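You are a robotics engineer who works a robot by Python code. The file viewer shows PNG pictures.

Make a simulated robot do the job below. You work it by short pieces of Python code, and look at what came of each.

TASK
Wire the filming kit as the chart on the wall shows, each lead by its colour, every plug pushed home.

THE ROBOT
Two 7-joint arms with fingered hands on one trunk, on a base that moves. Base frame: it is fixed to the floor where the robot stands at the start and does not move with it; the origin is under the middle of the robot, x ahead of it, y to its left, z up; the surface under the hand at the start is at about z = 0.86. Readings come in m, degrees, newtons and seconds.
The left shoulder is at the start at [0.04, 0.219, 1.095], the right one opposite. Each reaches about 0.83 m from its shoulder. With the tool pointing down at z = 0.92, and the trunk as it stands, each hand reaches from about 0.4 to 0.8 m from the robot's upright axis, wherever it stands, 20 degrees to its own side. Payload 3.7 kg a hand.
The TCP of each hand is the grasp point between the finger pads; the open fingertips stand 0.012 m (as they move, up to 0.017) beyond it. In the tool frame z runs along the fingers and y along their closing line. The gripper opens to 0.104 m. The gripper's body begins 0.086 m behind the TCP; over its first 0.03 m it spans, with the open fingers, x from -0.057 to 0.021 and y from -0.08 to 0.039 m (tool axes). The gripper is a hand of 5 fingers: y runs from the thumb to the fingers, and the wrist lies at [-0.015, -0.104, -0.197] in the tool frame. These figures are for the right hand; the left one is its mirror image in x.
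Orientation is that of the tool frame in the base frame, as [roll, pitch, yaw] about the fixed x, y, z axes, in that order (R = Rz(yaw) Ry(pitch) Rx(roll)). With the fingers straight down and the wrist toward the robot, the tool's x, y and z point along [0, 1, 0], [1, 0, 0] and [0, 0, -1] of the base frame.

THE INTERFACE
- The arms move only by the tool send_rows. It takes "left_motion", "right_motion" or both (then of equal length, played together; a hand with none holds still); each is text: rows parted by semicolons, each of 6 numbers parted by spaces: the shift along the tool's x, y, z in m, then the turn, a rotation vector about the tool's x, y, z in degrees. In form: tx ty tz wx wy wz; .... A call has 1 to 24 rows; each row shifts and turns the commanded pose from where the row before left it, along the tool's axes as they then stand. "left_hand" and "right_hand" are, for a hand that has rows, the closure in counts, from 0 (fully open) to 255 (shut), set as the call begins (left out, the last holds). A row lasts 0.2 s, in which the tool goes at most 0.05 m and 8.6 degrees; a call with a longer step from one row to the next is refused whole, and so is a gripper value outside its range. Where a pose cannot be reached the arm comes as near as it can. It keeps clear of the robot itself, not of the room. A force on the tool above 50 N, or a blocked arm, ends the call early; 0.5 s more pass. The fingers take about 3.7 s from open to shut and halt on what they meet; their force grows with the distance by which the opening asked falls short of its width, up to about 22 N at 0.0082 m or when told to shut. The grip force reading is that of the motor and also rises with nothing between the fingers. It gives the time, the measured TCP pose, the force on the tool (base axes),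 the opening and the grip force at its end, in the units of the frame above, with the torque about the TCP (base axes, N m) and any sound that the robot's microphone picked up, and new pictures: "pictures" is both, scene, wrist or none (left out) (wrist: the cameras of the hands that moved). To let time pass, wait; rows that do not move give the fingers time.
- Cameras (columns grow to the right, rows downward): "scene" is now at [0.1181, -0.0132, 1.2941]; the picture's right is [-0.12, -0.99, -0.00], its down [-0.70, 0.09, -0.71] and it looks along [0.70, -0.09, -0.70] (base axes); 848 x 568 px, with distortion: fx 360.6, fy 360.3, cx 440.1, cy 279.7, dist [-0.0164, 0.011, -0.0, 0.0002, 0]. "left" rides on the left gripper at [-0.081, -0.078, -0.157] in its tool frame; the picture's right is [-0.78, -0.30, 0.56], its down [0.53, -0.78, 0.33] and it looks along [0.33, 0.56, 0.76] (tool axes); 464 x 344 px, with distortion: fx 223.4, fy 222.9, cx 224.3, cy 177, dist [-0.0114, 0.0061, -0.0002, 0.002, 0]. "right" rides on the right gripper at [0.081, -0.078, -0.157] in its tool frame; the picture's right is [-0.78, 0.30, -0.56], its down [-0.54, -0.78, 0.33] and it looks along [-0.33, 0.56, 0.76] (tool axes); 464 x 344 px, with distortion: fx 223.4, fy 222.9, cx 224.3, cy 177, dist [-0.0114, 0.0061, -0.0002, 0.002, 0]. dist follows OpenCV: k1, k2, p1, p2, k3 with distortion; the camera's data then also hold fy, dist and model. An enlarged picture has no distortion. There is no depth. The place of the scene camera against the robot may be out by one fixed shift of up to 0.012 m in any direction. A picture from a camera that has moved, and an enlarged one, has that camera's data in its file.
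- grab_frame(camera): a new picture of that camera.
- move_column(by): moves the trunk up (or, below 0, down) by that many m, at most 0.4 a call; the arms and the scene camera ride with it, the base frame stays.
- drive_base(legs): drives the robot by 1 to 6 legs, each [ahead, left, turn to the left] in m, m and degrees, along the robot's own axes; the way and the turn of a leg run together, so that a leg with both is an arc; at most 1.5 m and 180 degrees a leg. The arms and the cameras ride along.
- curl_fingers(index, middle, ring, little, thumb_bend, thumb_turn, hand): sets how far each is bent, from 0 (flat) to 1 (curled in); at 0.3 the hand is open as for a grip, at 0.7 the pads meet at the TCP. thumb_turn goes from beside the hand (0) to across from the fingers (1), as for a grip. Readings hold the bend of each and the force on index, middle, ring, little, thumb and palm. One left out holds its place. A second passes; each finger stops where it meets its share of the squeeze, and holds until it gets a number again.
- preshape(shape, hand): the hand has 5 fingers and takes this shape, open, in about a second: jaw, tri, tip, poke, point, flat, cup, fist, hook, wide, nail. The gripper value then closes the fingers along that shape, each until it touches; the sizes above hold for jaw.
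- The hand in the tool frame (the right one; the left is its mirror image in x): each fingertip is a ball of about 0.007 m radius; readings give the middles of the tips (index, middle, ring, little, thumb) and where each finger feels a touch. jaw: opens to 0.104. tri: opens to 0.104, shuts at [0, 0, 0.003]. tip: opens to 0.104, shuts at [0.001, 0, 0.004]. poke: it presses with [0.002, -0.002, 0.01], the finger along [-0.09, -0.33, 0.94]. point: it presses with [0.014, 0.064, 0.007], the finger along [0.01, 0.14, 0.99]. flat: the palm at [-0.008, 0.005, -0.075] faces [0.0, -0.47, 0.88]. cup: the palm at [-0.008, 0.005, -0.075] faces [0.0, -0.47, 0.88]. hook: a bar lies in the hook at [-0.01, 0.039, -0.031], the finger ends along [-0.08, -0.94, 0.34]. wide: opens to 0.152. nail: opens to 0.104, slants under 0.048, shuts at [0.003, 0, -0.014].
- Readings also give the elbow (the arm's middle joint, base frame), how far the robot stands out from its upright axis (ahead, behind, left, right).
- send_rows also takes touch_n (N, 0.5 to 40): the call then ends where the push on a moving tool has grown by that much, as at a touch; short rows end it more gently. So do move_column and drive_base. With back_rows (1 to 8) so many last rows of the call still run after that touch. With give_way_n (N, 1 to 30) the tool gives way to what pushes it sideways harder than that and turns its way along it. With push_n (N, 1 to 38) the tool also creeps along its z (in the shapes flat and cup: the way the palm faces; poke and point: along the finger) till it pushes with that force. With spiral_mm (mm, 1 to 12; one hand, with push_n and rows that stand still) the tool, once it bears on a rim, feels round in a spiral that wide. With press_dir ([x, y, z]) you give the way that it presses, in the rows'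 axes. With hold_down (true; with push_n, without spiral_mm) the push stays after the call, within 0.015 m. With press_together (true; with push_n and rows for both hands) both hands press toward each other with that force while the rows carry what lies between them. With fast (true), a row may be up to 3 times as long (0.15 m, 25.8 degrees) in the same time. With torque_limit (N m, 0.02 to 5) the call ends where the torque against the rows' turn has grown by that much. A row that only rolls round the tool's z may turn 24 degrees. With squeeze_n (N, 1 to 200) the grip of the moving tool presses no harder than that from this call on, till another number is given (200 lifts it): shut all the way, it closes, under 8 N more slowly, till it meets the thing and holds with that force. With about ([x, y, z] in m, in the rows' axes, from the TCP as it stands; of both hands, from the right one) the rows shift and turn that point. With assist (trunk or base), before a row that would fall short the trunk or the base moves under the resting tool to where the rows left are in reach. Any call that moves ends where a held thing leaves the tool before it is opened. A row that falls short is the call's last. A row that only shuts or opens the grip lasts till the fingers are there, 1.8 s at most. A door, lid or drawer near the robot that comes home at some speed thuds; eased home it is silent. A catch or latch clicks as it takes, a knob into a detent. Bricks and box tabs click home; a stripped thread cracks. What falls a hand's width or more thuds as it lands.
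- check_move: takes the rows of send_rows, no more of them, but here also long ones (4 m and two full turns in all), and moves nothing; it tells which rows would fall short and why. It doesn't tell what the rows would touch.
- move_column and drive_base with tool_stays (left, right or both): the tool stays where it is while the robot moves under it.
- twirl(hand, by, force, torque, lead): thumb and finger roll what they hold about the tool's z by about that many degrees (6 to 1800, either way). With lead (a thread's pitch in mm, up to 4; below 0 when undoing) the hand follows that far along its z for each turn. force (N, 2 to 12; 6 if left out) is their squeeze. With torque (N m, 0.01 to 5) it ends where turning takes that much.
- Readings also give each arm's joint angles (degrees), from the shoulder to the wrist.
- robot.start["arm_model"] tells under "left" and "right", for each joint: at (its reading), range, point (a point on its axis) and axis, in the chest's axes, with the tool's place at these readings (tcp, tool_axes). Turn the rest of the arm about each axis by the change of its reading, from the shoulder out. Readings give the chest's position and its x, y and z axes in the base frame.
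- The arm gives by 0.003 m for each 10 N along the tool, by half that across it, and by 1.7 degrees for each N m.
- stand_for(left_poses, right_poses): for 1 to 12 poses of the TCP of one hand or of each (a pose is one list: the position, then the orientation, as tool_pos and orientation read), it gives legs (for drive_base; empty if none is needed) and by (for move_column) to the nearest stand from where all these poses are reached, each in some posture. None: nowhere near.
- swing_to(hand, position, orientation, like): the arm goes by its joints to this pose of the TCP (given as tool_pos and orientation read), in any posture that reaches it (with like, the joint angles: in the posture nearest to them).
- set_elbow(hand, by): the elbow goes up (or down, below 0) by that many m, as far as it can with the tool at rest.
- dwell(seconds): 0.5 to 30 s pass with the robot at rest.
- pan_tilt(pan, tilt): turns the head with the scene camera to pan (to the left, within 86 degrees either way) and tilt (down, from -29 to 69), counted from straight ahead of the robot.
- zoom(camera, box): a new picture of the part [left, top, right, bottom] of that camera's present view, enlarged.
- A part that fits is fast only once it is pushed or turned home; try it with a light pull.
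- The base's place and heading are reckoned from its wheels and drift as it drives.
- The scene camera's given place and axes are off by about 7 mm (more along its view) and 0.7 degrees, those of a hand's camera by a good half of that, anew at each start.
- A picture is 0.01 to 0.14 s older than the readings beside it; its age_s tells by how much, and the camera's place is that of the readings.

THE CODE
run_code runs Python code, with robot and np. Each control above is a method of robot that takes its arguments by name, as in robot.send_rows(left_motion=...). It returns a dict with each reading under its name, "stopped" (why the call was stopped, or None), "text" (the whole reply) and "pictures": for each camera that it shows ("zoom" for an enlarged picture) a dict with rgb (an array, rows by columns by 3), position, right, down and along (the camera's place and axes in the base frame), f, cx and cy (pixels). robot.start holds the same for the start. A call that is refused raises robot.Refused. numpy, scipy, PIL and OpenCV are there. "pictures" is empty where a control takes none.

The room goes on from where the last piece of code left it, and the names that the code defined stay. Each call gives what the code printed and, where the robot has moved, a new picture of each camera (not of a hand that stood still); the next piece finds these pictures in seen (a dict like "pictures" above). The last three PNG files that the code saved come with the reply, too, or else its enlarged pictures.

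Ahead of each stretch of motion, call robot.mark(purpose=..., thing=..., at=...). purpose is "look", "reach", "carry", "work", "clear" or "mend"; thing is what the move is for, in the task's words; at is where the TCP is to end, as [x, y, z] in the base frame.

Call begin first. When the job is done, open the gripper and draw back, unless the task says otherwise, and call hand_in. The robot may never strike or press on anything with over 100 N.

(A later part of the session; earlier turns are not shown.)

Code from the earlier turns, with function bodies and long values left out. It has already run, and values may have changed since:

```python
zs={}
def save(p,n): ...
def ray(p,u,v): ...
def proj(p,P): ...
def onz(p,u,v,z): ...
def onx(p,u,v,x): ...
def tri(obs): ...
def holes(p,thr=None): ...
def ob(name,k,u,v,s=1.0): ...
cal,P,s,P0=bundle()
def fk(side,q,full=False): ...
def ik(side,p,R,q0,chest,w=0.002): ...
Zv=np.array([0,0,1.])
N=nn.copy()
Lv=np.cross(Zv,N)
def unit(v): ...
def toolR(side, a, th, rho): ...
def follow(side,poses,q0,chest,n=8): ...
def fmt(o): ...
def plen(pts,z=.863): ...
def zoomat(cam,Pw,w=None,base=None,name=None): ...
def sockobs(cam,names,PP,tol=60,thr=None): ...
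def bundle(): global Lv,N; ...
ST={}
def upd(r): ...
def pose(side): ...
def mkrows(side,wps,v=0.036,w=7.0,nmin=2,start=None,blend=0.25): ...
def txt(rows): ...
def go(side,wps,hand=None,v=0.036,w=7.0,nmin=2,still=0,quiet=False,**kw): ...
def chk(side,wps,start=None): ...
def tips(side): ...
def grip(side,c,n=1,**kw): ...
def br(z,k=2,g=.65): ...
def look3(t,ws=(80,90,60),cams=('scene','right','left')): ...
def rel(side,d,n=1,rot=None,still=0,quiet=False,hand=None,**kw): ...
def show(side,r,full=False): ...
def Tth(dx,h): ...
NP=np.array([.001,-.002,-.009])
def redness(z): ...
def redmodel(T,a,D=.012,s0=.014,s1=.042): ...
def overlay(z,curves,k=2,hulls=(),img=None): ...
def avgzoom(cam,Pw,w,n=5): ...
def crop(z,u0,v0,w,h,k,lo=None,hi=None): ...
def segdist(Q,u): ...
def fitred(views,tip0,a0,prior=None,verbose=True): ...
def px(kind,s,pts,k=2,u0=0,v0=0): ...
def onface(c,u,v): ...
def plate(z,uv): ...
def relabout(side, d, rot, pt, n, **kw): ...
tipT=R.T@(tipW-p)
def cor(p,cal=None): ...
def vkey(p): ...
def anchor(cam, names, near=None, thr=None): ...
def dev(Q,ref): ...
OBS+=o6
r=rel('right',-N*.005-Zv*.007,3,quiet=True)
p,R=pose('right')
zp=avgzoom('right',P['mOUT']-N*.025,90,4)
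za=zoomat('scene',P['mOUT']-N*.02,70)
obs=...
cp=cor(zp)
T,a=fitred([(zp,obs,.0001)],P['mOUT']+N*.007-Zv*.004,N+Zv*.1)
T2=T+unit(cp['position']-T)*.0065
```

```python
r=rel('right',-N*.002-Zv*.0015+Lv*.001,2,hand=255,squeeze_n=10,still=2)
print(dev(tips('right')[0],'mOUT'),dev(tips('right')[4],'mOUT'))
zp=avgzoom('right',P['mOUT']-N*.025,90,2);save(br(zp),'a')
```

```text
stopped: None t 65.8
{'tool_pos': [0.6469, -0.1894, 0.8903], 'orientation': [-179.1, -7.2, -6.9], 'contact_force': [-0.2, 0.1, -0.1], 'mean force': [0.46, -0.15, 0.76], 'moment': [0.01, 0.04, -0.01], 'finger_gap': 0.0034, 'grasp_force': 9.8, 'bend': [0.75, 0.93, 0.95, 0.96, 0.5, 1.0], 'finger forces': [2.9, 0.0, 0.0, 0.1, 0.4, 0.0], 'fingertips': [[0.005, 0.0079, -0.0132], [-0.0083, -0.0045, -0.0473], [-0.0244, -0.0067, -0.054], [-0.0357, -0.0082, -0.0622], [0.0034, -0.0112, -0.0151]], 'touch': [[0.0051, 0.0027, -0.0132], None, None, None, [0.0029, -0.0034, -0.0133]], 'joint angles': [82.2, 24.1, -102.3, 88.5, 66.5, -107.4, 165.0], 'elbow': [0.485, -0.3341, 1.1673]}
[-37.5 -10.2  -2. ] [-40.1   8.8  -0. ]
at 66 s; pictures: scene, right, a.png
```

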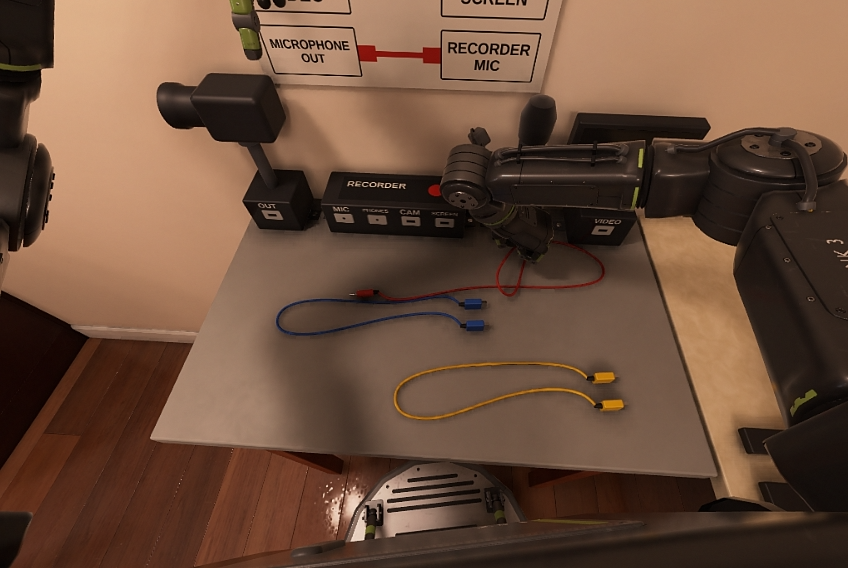

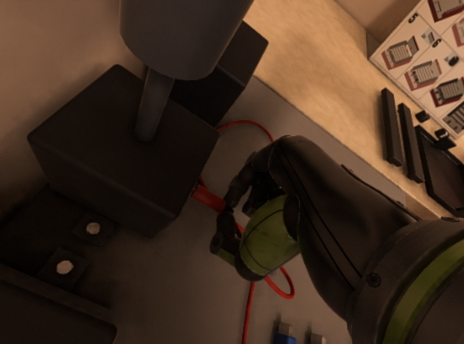

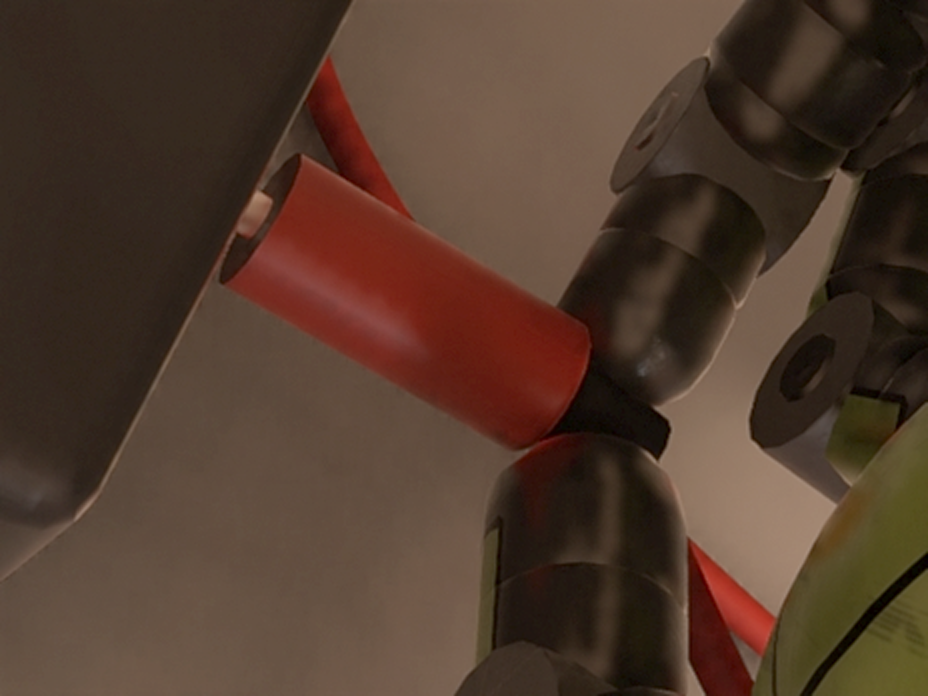

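```python
r=rel('right',N*.013,4,touch_n=18,squeeze_n=12)
print(dev(tips('right')[0],'mOUT'),dev(tips('right')[4],'mOUT'))
zp=avgzoom('right',P['mOUT']-N*.025,90,2);save(br(zp),'a')
za=zoomat('scene',P['mOUT']-N*.02,70);o6=anchor('scene',['CAM','SCR','VID'],'mOUT');save(overlay(za,redmodel(P['mOUT']+N*.014,N),2,[(3,4)])[300:1000,400:1300],'b')
```

```text
stopped: None t 67.1
{'tool_pos': [0.6536, -0.1926, 0.8893], 'orientation': [-179.3, -6.9, -7.1], 'contact_force': [-16.5, -0.3, 0.3], 'moment': [0.06, -0.25, -0.14], 'finger_gap': 0.0017, 'grasp_force': 11.7, 'bend': [0.76, 1.0, 1.0, 1.0, 0.5, 1.0], 'finger forces': [19.1, 0.0, 0.0, 0.0, 5.7, 0.0], 'fingertips': [[0.0053, 0.0059, -0.0131], [-0.0078, -0.0017, -0.0585], [-0.025, -0.0054, -0.0648], [-0.0369, -0.0064, -0.0706], [0.0011, -0.0108, -0.0157]], 'touch': [[0.0068, 0.0031, -0.0123], None, None, None, [0.0036, -0.0049, -0.0137]], 'joint angles': [82.1, 23.3, -102.2, 85.6, 66.3, -106.9, 162.9], 'elbow': [0.4853, -0.3275, 1.1688]}
['heard: snap']
[-30.1 -10.2  -3. ] [-35.2   6.3  -0.8]
scene CAM resid [ 1.5 -4.2] 2124
scene SCR resid [ 3.4 -3.2] 2400
scene VID resid [ 0.8 -4. ] 2112
view shift mm [-0.7174  0.4808 -0.0685]
at 67 s; pictures: scene, right, a.png, b.png
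```

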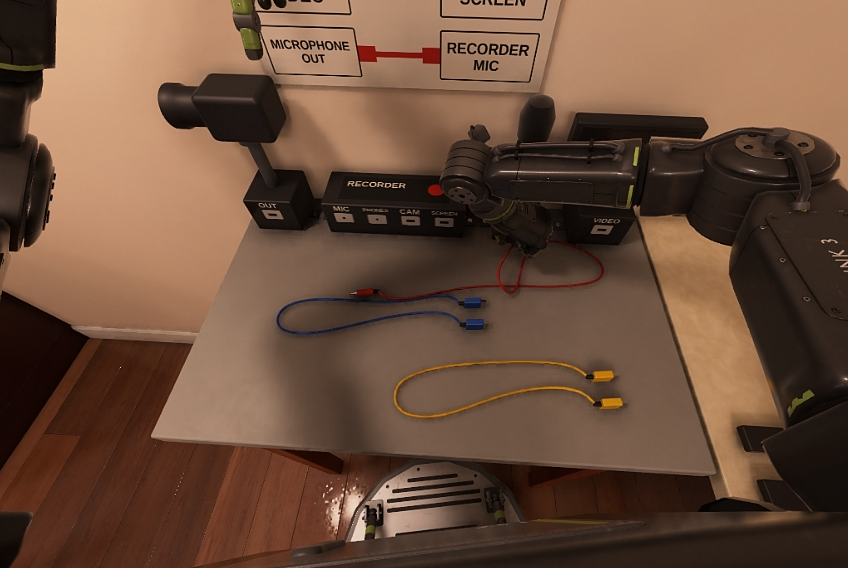

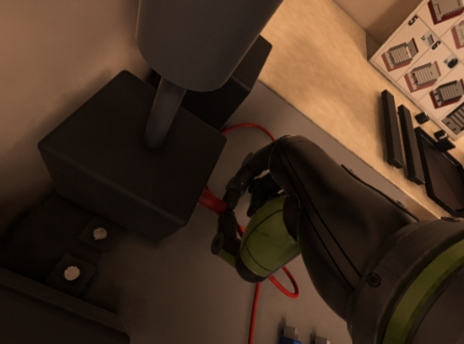

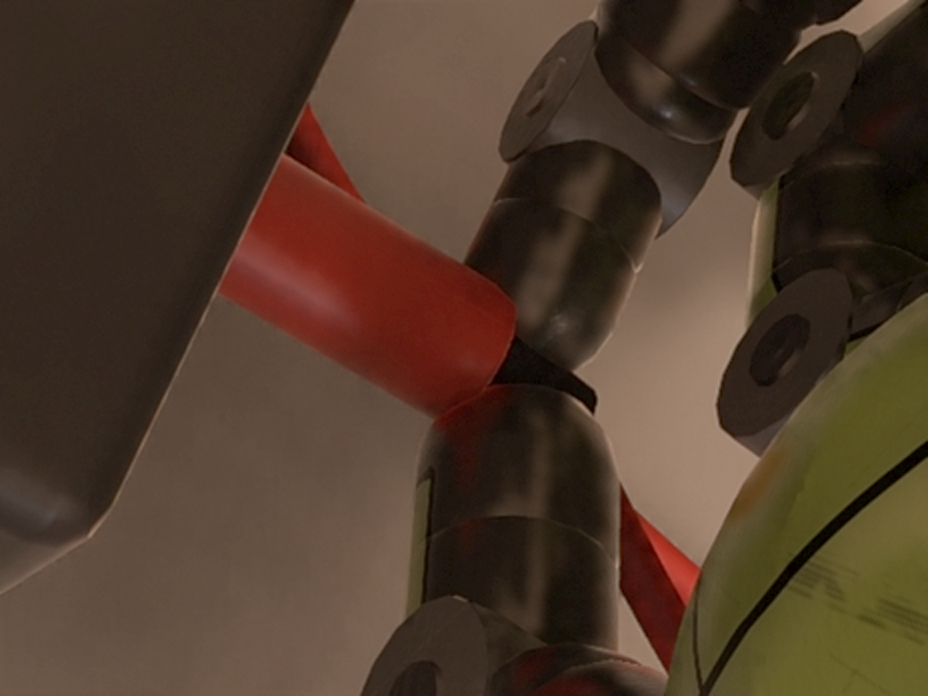

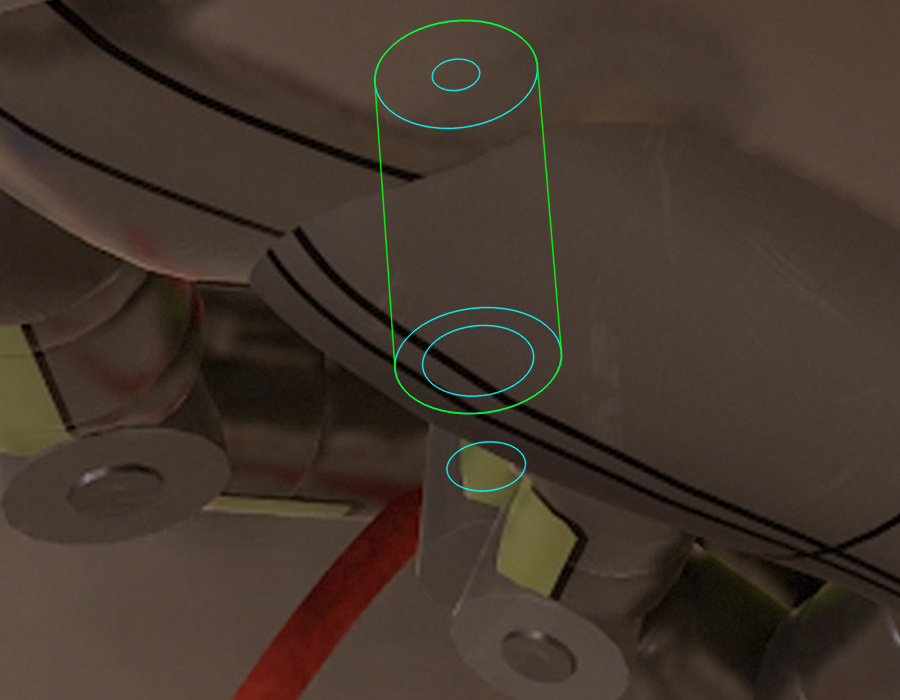

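```python
r=rel('right',-N*.0065,3,still=2,squeeze_n=5)
zp=avgzoom('right',P['mOUT']-N*.025,90,2);save(br(zp),'a')
```

```text
stopped: None t 68.3
{'tool_pos': [0.6532, -0.1923, 0.8893], 'orientation': [-179.2, -7.2, -7.0], 'contact_force': [-3.0, 0.0, 0.7], 'mean force': [-2.96, -0.2, 0.62], 'moment': [0.02, -0.05, -0.07], 'finger_gap': 0.0021, 'grasp_force': 4.7, 'bend': [0.75, 1.0, 1.0, 1.0, 0.5, 1.0], 'finger forces': [7.4, 0.0, 0.1, 0.0, 2.4, 0.1], 'fingertips': [[0.0046, 0.0058, -0.0132], [-0.0078, -0.0017, -0.0585], [-0.0252, -0.0032, -0.0649], [-0.0369, -0.0064, -0.0706], [0.0027, -0.0107, -0.0148]], 'touch': [[0.0058, 0.0015, -0.0129], None, None, None, [0.0027, -0.0053, -0.0141]], 'joint angles': [83.0, 23.7, -103.2, 87.1, 67.0, -106.5, 164.2], 'elbow': [0.4876, -0.3302, 1.1704]}
at 68 s; pictures: scene, a.png
```

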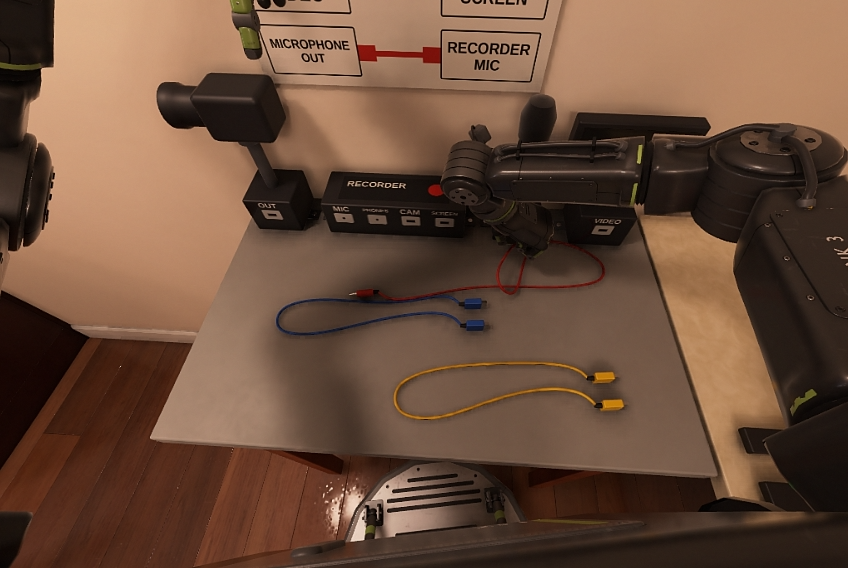

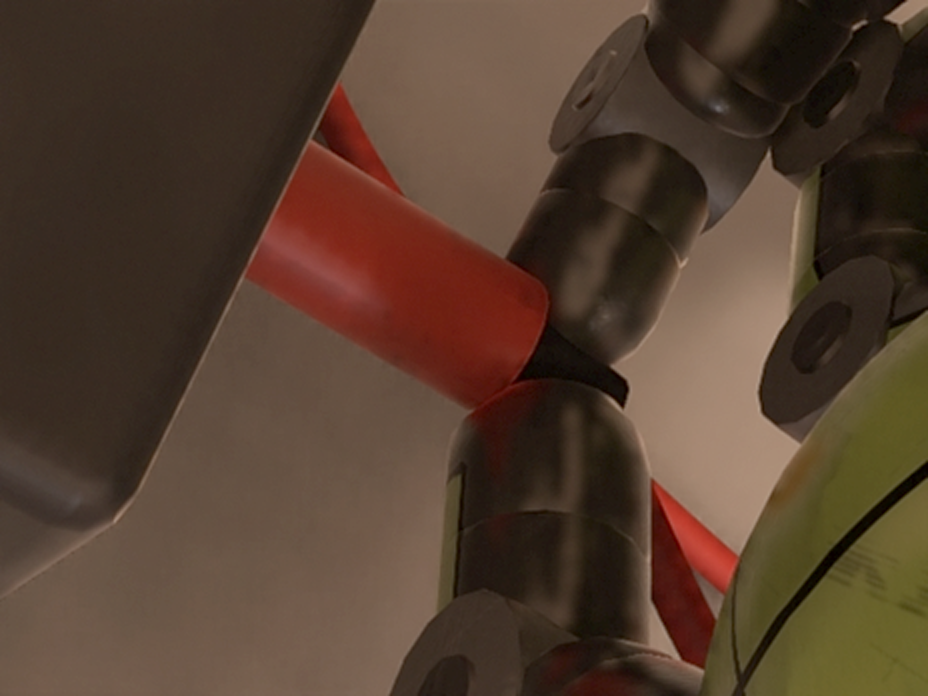

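```python
r=rel('right',-N*.003,1,still=2)
zp=avgzoom('right',P['mOUT']-N*.025,90,2);save(br(zp),'c')
o6=anchor('scene',['cOUT','MIC','PH','CAM'],'MIC')
za=avgzoom('scene',np.array([.595,.075,.866]),80,2);save(br(za,1),'a')
zd=avgzoom('left',np.array([.595,.075,.866]),76,2);save(br(zd),'b')
```

```text
stopped: None t 69.4
{'tool_pos': [0.6527, -0.1909, 0.8909], 'orientation': [-179.1, -7.2, -7.0], 'contact_force': [2.9, -1.0, 0.5], 'mean force': [2.14, -1.96, 0.62], 'moment': [0.01, 0.06, -0.01], 'finger_gap': 0.0018, 'grasp_force': 5.2, 'bend': [0.75, 1.0, 1.0, 1.0, 0.5, 1.0], 'finger forces': [5.4, 0.0, 0.1, 0.0, 2.2, 0.1], 'fingertips': [[0.0046, 0.0058, -0.0132], [-0.0078, -0.0017, -0.0569], [-0.0251, -0.0054, -0.0634], [-0.0356, -0.0061, -0.0702], [0.0027, -0.0107, -0.0148]], 'touch': [[0.0052, 0.0022, -0.0125], None, None, None, [0.0041, -0.0051, -0.0145]], 'joint angles': [83.0, 23.8, -103.0, 87.6, 67.1, -106.7, 164.5], 'elbow': [0.4853, -0.3339, 1.1705]}
scene cOUT resid [ 3.4 -4.8] 1927
scene MIC resid [ 2.6 -4.7] 383
scene PH resid [ 3.1 -4.4] 407
scene CAM resid [ 2.6 -4.4] 2134
view shift mm [-0.675   0.5312 -0.3378]
at 69 s; pictures: scene, c.png, a.png, b.png
```

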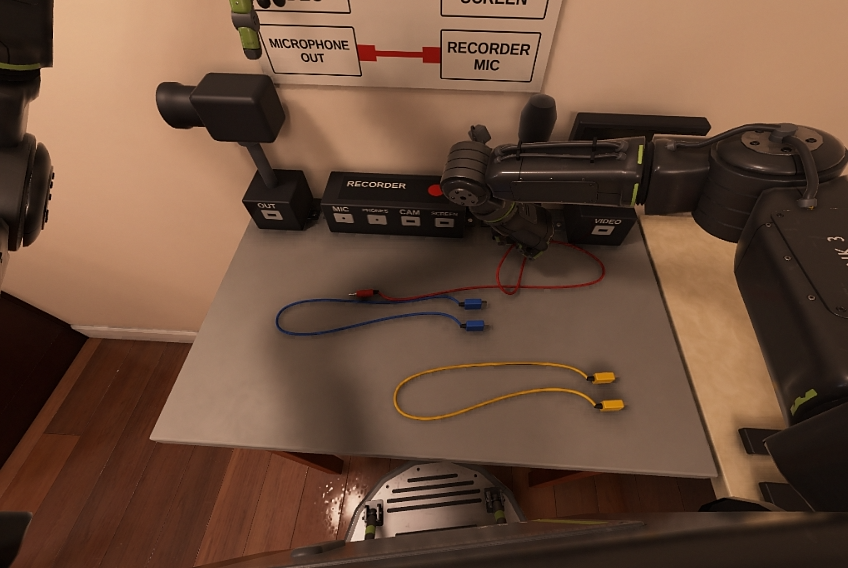

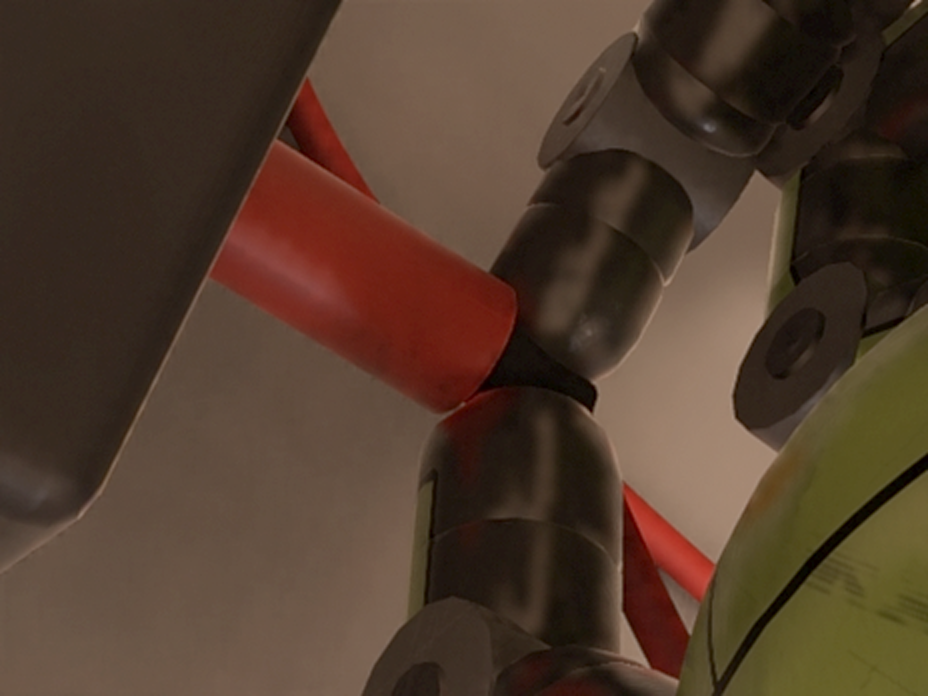

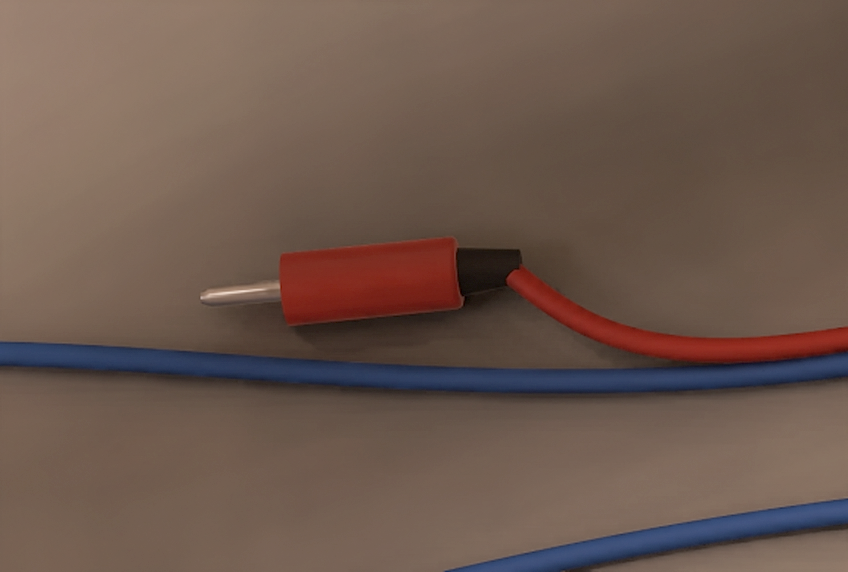

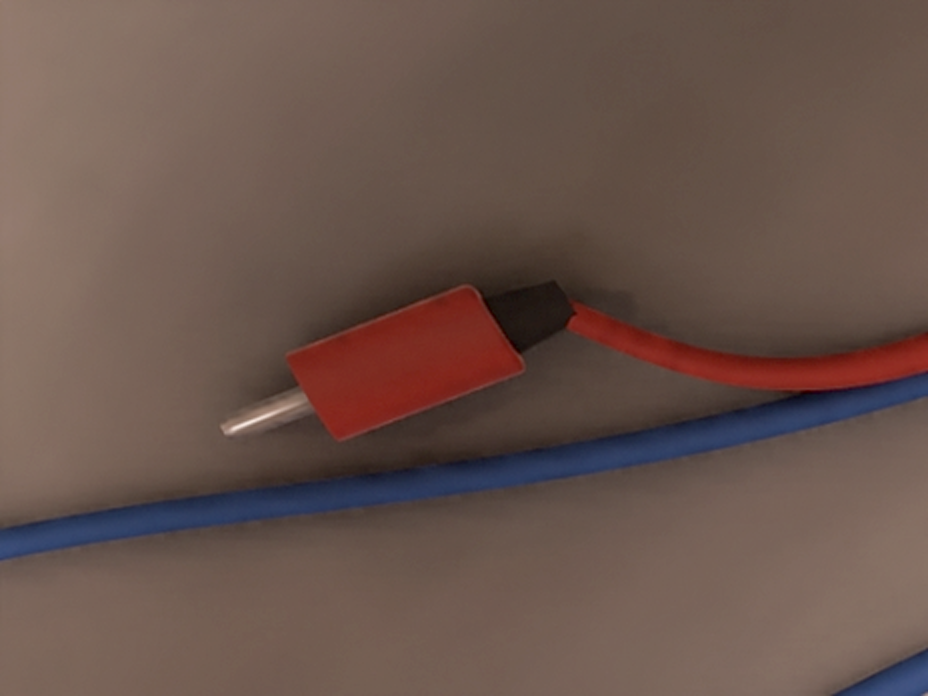

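```python
OBS+=o6
ca=cor(za);A=onz(ca,200,297,.8665);B=onz(ca,521,266,.8665);a2=unit(A-B);g2=A-a2*.0345;print(A,B,a2,g2,onz(ca,400,378,.8625))
p,R=pose('right')
robot.mark(purpose='clear',thing='red plug in microphone OUT',at=(p+Zv*.04-N*.03).tolist())
r=grip('right',198)
Rg=toolR('right',unit(a2+[.02,0,0]),6,0)
thb=np.array(ST['right_fingertips'][4])
def Tth(dx,h): return np.array([g2[0]+dx,g2[1],.8605+h])-Rg@thb
r=go('right',[(p+Zv*.02-N*.004,R),(p+Zv*.05-N*.03,R)],v=.02,quiet=True)
robot.mark(purpose='reach',thing='red lead, second plug',at=Tth(.012,.008).tolist())
r=go('right',[(np.array([.61,-.06,.925]),toolR('right',[.7,.7,0],6,0)),(Tth(-.015,.05),Rg),(Tth(-.0145,.024),Rg)],v=.034,w=7)
print(tips('right')[[0,4]])
zb=avgzoom('right',g2+[0,0,.01],130,1);save(br(zb),'b');print(proj(cor(zb),np.array([A,B]))*2)
za=avgzoom('scene',P['mOUT']-N*.02,70,1);save(br(za,1),'a')
```

```text
[0.597  0.1121 0.8665] [0.5978 0.0604 0.8665] [-0.0153  0.9999  0.    ] [0.5976 0.0776 0.8665] [0.5811 0.0805 0.8625]
stopped: None t 70.5
{'tool_pos': [0.6504, -0.1904, 0.8916], 'orientation': [-179.3, -7.1, -6.9], 'contact_force': [-1.0, 0.4, 0.4], 'mean force': [1.45, -0.53, 0.36], 'moment': [-0.02, 0.01, 0.03], 'finger_gap': 0.0242, 'grasp_force': 0.0, 'bend': [0.71, 0.93, 0.96, 0.97, 0.5, 1.0], 'finger forces': [0.0, 0.1, 0.0, 0.0, 0.1, 0.0], 'fingertips': [[0.0033, 0.0189, -0.0145], [-0.0085, -0.0044, -0.0472], [-0.0245, -0.0064, -0.0561], [-0.0374, -0.0071, -0.0638], [0.0034, -0.0203, -0.015]], 'joint angles': [83.0, 23.8, -103.1, 87.7, 67.1, -106.7, 164.5], 'elbow': [0.4853, -0.3339, 1.1705]}
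stopped: None t 76.5
{'tool_pos': [0.6037, 0.0759, 0.8671], 'orientation': [-180.0, -5.7, 89.9], 'contact_force': [0.2, -0.1, 0.1], 'moment': [0.01, 0.01, 0.02], 'finger_gap': 0.0239, 'grasp_force': 0.1, 'bend': [0.71, 0.93, 0.95, 0.96, 0.5, 1.0], 'finger forces': [0.1, 0.0, 0.0, 0.0, 0.1, 0.0], 'fingertips': [[0.0033, 0.0189, -0.0145], [-0.0085, -0.0044, -0.0472], [-0.0253, -0.0069, -0.0544], [-0.0354, -0.0082, -0.0617], [0.0034, -0.0203, -0.015]], 'joint angles': [88.0, 2.8, -117.3, 97.9, 43.0, -68.7, 116.2], 'elbow': [0.5046, -0.2211, 1.1965]}
[[0.6226 0.0777 0.8819]
 [0.5834 0.0778 0.8824]]
[[181.6612 244.2037]
 [548.5795 432.758 ]]
at 77 s; pictures: scene, right, b.png, a.png
```

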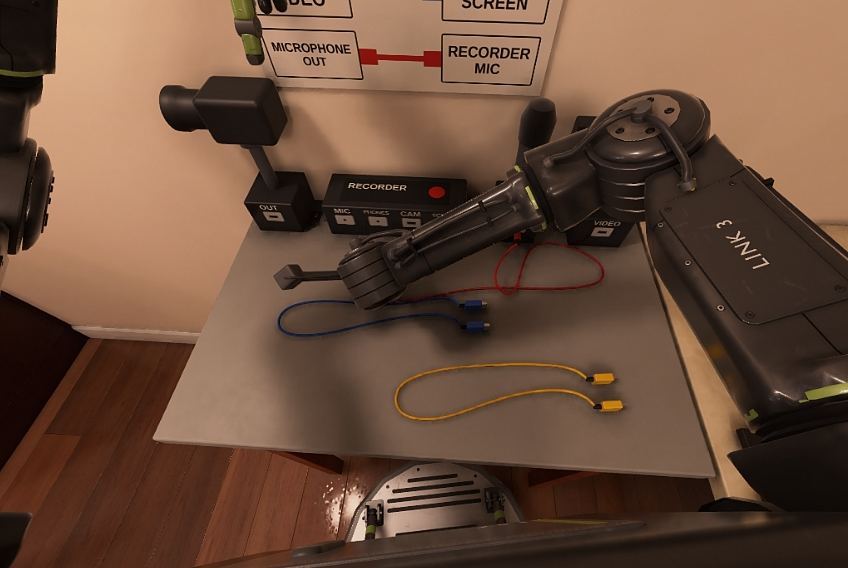

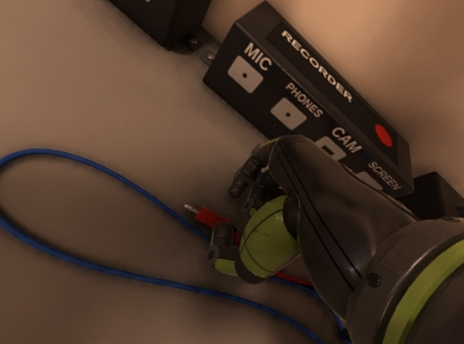

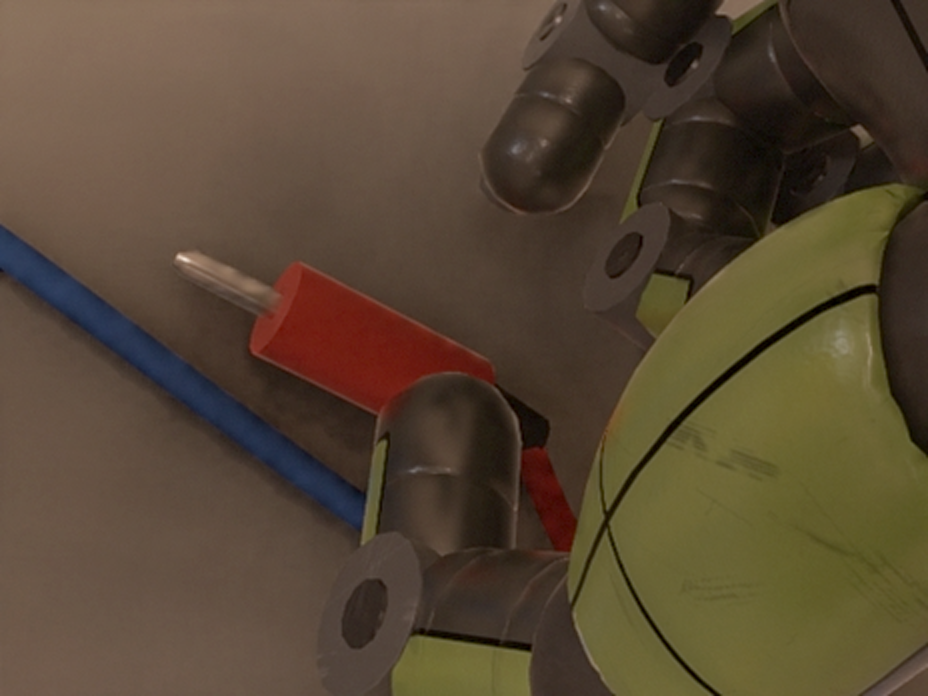

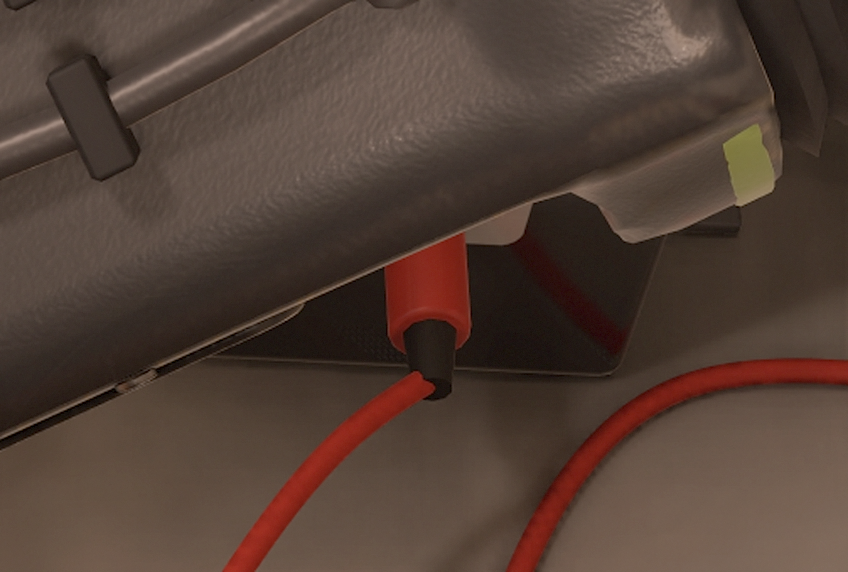

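```python
o7=sockobs('right',['MIC','PH'],P,thr=50)
for o in o7:o[1]['stand']=1
OBS+=o7+[('r2t',zb,88,129.5,1.5)]
r=go('right',[(Tth(-.0135,.016),Rg),(Tth(-.004,.014),Rg),(Tth(.008,.012),Rg),(Tth(.016,.0105),Rg)],v=.005,touch_n=4)
print(tips('right')[[0,4]])
zb=avgzoom('right',tips('right')[[0,4]].mean(0),160,1);save(br(zb),'b')
```

```text
right MIC resid [-10.3  11.4] 483
right PH resid [-12.8   8.7] 425
stopped: None t 78.7
{'tool_pos': [0.6346, 0.076, 0.8555], 'orientation': [-179.8, -6.0, 90.0], 'contact_force': [-0.4, 0.1, 0.6], 'moment': [-0.03, -0.02, 0.01], 'finger_gap': 0.0239, 'grasp_force': 0.0, 'bend': [0.71, 0.93, 0.95, 0.96, 0.5, 1.0], 'finger forces': [0.0, 0.0, 0.0, 0.0, 0.2, 0.1], 'fingertips': [[0.0033, 0.0189, -0.0145], [-0.0085, -0.0044, -0.0472], [-0.0253, -0.0069, -0.0544], [-0.0354, -0.0082, -0.0617], [0.0034, -0.0203, -0.015]], 'joint angles': [84.0, 4.0, -114.3, 91.1, 41.7, -66.0, 109.5], 'elbow': [0.5037, -0.2263, 1.176]}
[[0.6536 0.0778 0.8702]
 [0.6144 0.0778 0.8708]]
at 79 s; pictures: scene, right, b.png
```

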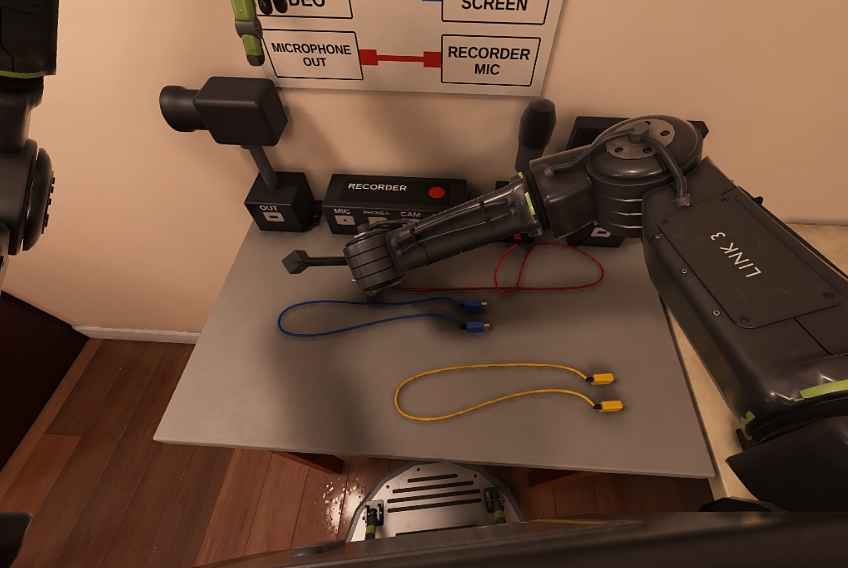

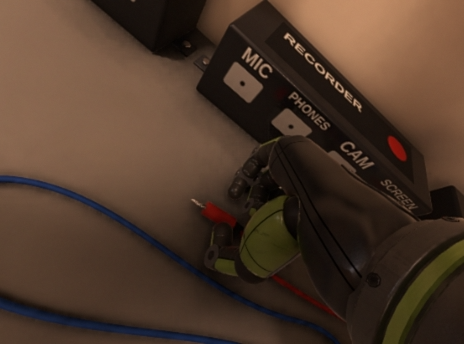

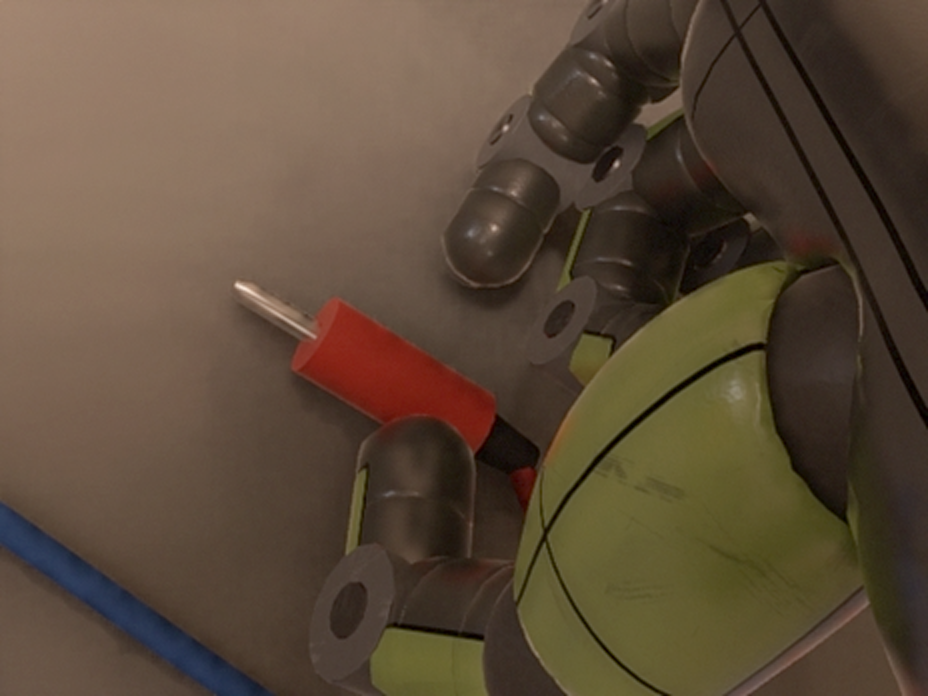

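```python
cb=cor(zb);A=[onz(cb,u/2,v/2,.867) for u,v in [(236,286),(315,336),(530,468)]];print(A,unit(A[0]-A[2]))
dy=float(np.clip(A[1][1]-.0205-tips('right')[[0,4]].mean(0)[1],-.003,.003));print(dy)
r=rel('right',[-.004,dy,-.0015],2,quiet=True)
p,R=pose('right');dn=(R.T@[0,0,-1]).tolist()
r=rel('right',[0,0,0],3,push_n=3,press_dir=dn)
r=grip('right',255,n=2,squeeze_n=5,push_n=3,press_dir=dn)
Ri=toolR('right',N,8,55)
robot.mark(purpose='carry',thing='red lead, plug to recorder MIC',at=(P['MIC']-N*.019-Ri@NP).tolist())
r=rel('right',[0,0,.032],4)
p,R=pose('right')
zp=avgzoom('right',p+R@(NP+[.006,0,0]),78,3);save(br(zp),'a')
for rho in (45,55,70):
    Ri=toolR('right',N,8,rho)
    chk('right',[(P['MIC']-N*.075+Zv*.005-Ri@NP,Ri),(P['MIC']-N*.012-Ri@NP,Ri)])
    print([fmt(o) for o in follow('right',[(P['MIC']-N*.075+Zv*.005-Ri@NP,Ri),(P['MIC']-N*.012-Ri@NP,Ri)],ST['right_joint angles'],np.array(ST['chest position']))])
```

```text
[array([0.6277, 0.1117, 0.867 ]), array([0.6267, 0.0988, 0.867 ]), array([0.6244, 0.0618, 0.867 ])] [0.0668 0.9978 0.    ]
0.0005105036411495317
stopped: None t 80.4
{'tool_pos': [0.629, 0.0763, 0.8529], 'orientation': [-179.8, -6.0, 90.0], 'contact_force': [-0.4, 0.8, 2.2], 'mean force': [0.06, -0.38, 1.08], 'moment': [0.03, -0.01, -0.04], 'finger_gap': 0.024, 'grasp_force': 0.0, 'bend': [0.71, 0.93, 0.95, 0.96, 0.5, 1.0], 'finger forces': [0.5, 0.0, 0.0, 0.0, 1.9, 0.0], 'fingertips': [[0.0033, 0.0189, -0.0145], [-0.0085, -0.0044, -0.0472], [-0.0253, -0.0069, -0.0544], [-0.0354, -0.0082, -0.0617], [0.0022, -0.0205, -0.0147]], 'touch': [[0.0014, 0.0191, -0.007], None, None, None, [-0.0015, -0.021, -0.0073]], 'joint angles': [83.4, 4.0, -114.5, 91.6, 40.9, -66.4, 110.2], 'elbow': [0.5058, -0.2249, 1.1745]}
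stopped: None t 82.1
{'tool_pos': [0.6294, 0.0757, 0.8513], 'orientation': [-179.8, -6.0, 89.9], 'contact_force': [0.8, -0.3, 3.1], 'mean force': [0.55, 0.1, 1.83], 'moment': [0.02, 0.02, -0.01], 'finger_gap': 0.0088, 'grasp_force': 5.0, 'bend': [0.75, 0.97, 0.99, 1.0, 0.5, 1.0], 'finger forces': [4.8, 0.0, 0.0, 0.1, 4.3, 0.1], 'fingertips': [[0.004, 0.0102, -0.0141], [-0.0077, -0.004, -0.0533], [-0.0252, -0.0066, -0.0608], [-0.0363, -0.0086, -0.0671], [0.0018, -0.0134, -0.016]], 'touch': [[0.0044, 0.0065, -0.0129], None, None, None, [0.0016, -0.0067, -0.0136]], 'joint angles': [83.3, 4.0, -114.5, 91.6, 40.8, -66.5, 110.3], 'elbow': [0.5042, -0.2248, 1.1739]}
stopped: None t 83.4
{'tool_pos': [0.6278, 0.0756, 0.8827], 'orientation': [-179.8, -6.0, 89.9], 'contact_force': [0.8, 0.4, 0.2], 'moment': [0.0, -0.01, -0.01], 'finger_gap': 0.0069, 'grasp_force': 5.3, 'bend': [0.75, 1.0, 1.0, 1.0, 0.5, 1.0], 'finger forces': [3.8, 0.1, 0.0, 0.0, 3.8, 0.0], 'fingertips': [[0.004, 0.0102, -0.0141], [-0.0074, -0.0036, -0.0565], [-0.0253, -0.0054, -0.0638], [-0.0373, -0.0061, -0.069], [0.0017, -0.0133, -0.0147]], 'touch': [[0.0039, 0.0049, -0.0126], None, None, None, [0.0022, -0.0068, -0.0146]], 'joint angles': [86.3, 5.3, -111.8, 94.9, 43.7, -69.1, 108.7], 'elbow': [0.5072, -0.2331, 1.191]}
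every row is in reach
right fingertips at the last pose, as now bent (base frame): [[0.727, 0.108, 0.902], [0.706, 0.092, 0.94], [0.689, 0.094, 0.945], [0.676, 0.093, 0.948], [0.728, 0.124, 0.919]]
['[67, -3, -76, 68, 59, -85, 172] e0.0 r0.0 w0.0 elb[ 0.48 -0.18  1.1 ]', '[71, -8, -75, 47, 62, -80, 158] e0.0 r0.0 w0.0 elb[ 0.49 -0.15  1.12]']
every row is in reach
right fingertips at the last pose, as now bent (base frame): [[0.727, 0.109, 0.9], [0.705, 0.086, 0.934], [0.688, 0.087, 0.939], [0.675, 0.087, 0.941], [0.727, 0.122, 0.919]]
['[51, -3, -56, 75, 42, -88, 163] e0.0 r0.0 w0.0 elb[ 0.45 -0.19  1.03]', '[60, -5, -58, 56, 49, -79, 154] e0.0 r0.0 w0.0 elb[ 0.47 -0.18  1.07]']
every row is in reach
right fingertips at the last pose, as now bent (base frame): [[0.728, 0.112, 0.897], [0.705, 0.081, 0.923], [0.686, 0.081, 0.928], [0.674, 0.08, 0.929], [0.727, 0.119, 0.919]]
['[55, 9, -68, 82, 57, -64, 168] e0.0 r0.0 w0.0 elb[ 0.45 -0.25  1.04]', '[60, 5, -68, 64, 66, -60, 155] e0.0 r0.0 w0.0 elb[ 0.47 -0.23  1.07]']
at 83 s; pictures: scene, right, a.png
```

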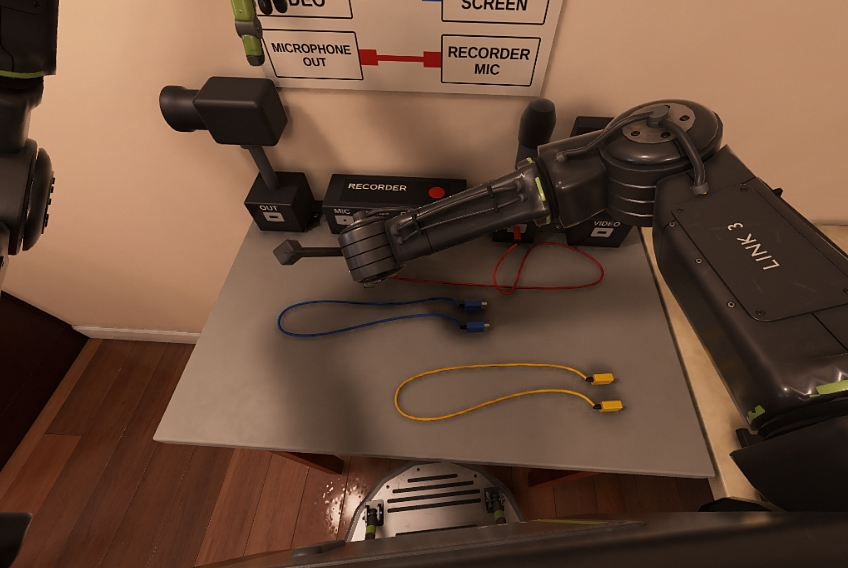

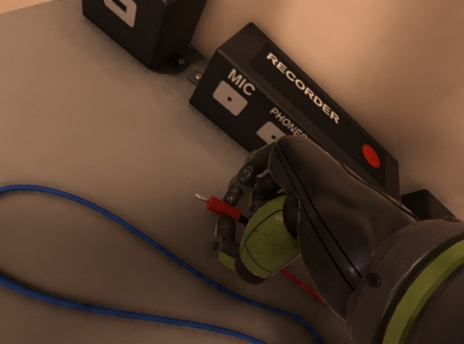

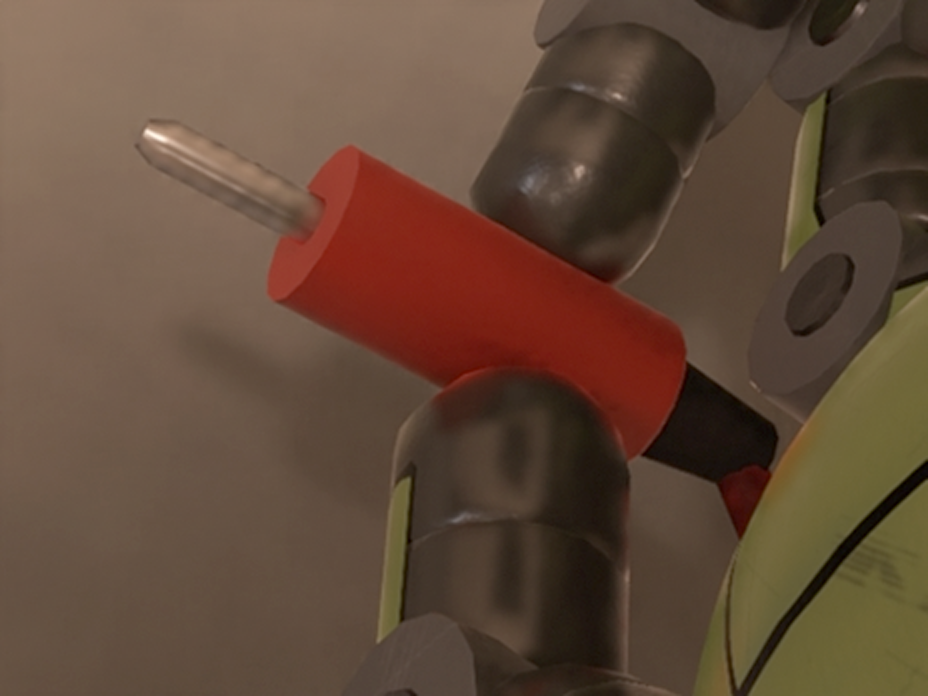

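```python
obs=px('rim',3,[(353,146),(330,160),(309,187),(281,237),(270,275),(272,300),(292,291),(320,254),(343,212),(357,172)])+px('pt',0,[(143,134)])
obs+=px('sil',0,[(380,161),(465,207),(660,314),(300,313),(430,380)])+px('rim',4,[(687,362),(670,415),(642,453)])+px('pt',.052,[(757,455)])
T,a=fitred([(zp,obs,.0001)],p+R@tipT,R@[1,0,0])
cp=cor(zp);T2=T+unit(cp['position']-T)*.0065
print(R.T@(T2-p),R.T@a,R.T@(T2-a*.034-p),R.T@(cp['position']-p))
zp0=zp
save(overlay(zp,redmodel(T,a),2,[(3,4)]),'a')
```

```text
res [ 0.  -0.   0.  -0.6 -0.3 -0.4 -0.9 -0.2 -0.5  0.2  0.6  0.3  0.  -1.7 -1.4  0.2  0.1 -0.7 -0.2 -0.3  0.1 -0.7  0.  -1.   0. ] sd deg [0.3 0.5]
[ 0.0361 -0.0007 -0.0098] [ 0.9947 -0.0164  0.1019] [ 0.0023 -0.0002 -0.0133] [ 0.0836 -0.0809 -0.1618]
at 83 s; pictures: a.png
```

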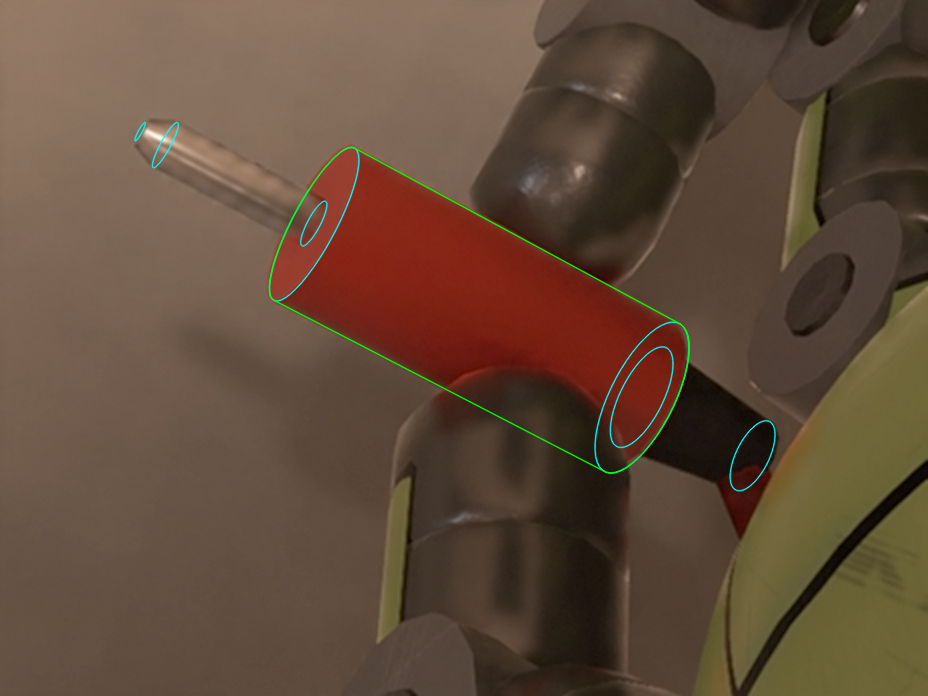

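```python
NP=np.array([.002,-.0015,-.0135]);tipT=np.array([.036,-.002,-.010])
Ri=toolR('right',N,6,60)
r=go('right',[(P['MIC']-N*.08+Zv*.005-Lv*.005-Ri@NP,toolR('right',N+Lv*.15,6,55)),(P['MIC']-N*.025-Ri@tipT,Ri)],v=.025,w=6.5)
p,R=pose('right');print(dev(p+R@tipT,'MIC'))
zp=avgzoom('right',p+R@(NP+[.012,0,0]),90,3);save(br(zp),'b')
za=avgzoom('scene',P['MIC']-N*.035,80,2);save(br(za,1),'a')
zd=avgzoom('left',P['MIC']-N*.035,70,3);save(br(zd),'c')
```

```text
stopped: None t 87.5
{'tool_pos': [0.6833, 0.1398, 0.8966], 'orientation': [-120.0, -3.2, -14.6], 'contact_force': [-0.1, 0.3, -0.9], 'moment': [0.02, 0.0, 0.02], 'finger_gap': 0.0071, 'grasp_force': 5.2, 'bend': [0.75, 1.0, 1.0, 1.0, 0.5, 1.0], 'finger forces': [4.0, 0.0, 0.1, 0.0, 4.0, 0.0], 'fingertips': [[0.0029, 0.0094, -0.0139], [-0.0074, -0.0036, -0.0565], [-0.0239, -0.0055, -0.0645], [-0.0373, -0.0061, -0.069], [0.0026, -0.0125, -0.0155]], 'touch': [[0.0037, 0.0045, -0.0128], None, None, None, [0.0033, -0.0074, -0.0141]], 'joint angles': [67.8, 4.7, -81.6, 71.7, 67.8, -65.6, 169.3], 'elbow': [0.4857, -0.2281, 1.0992]}
[-22.8   1.   -0.6]
at 88 s; pictures: scene, right, b.png, a.png, c.png
```

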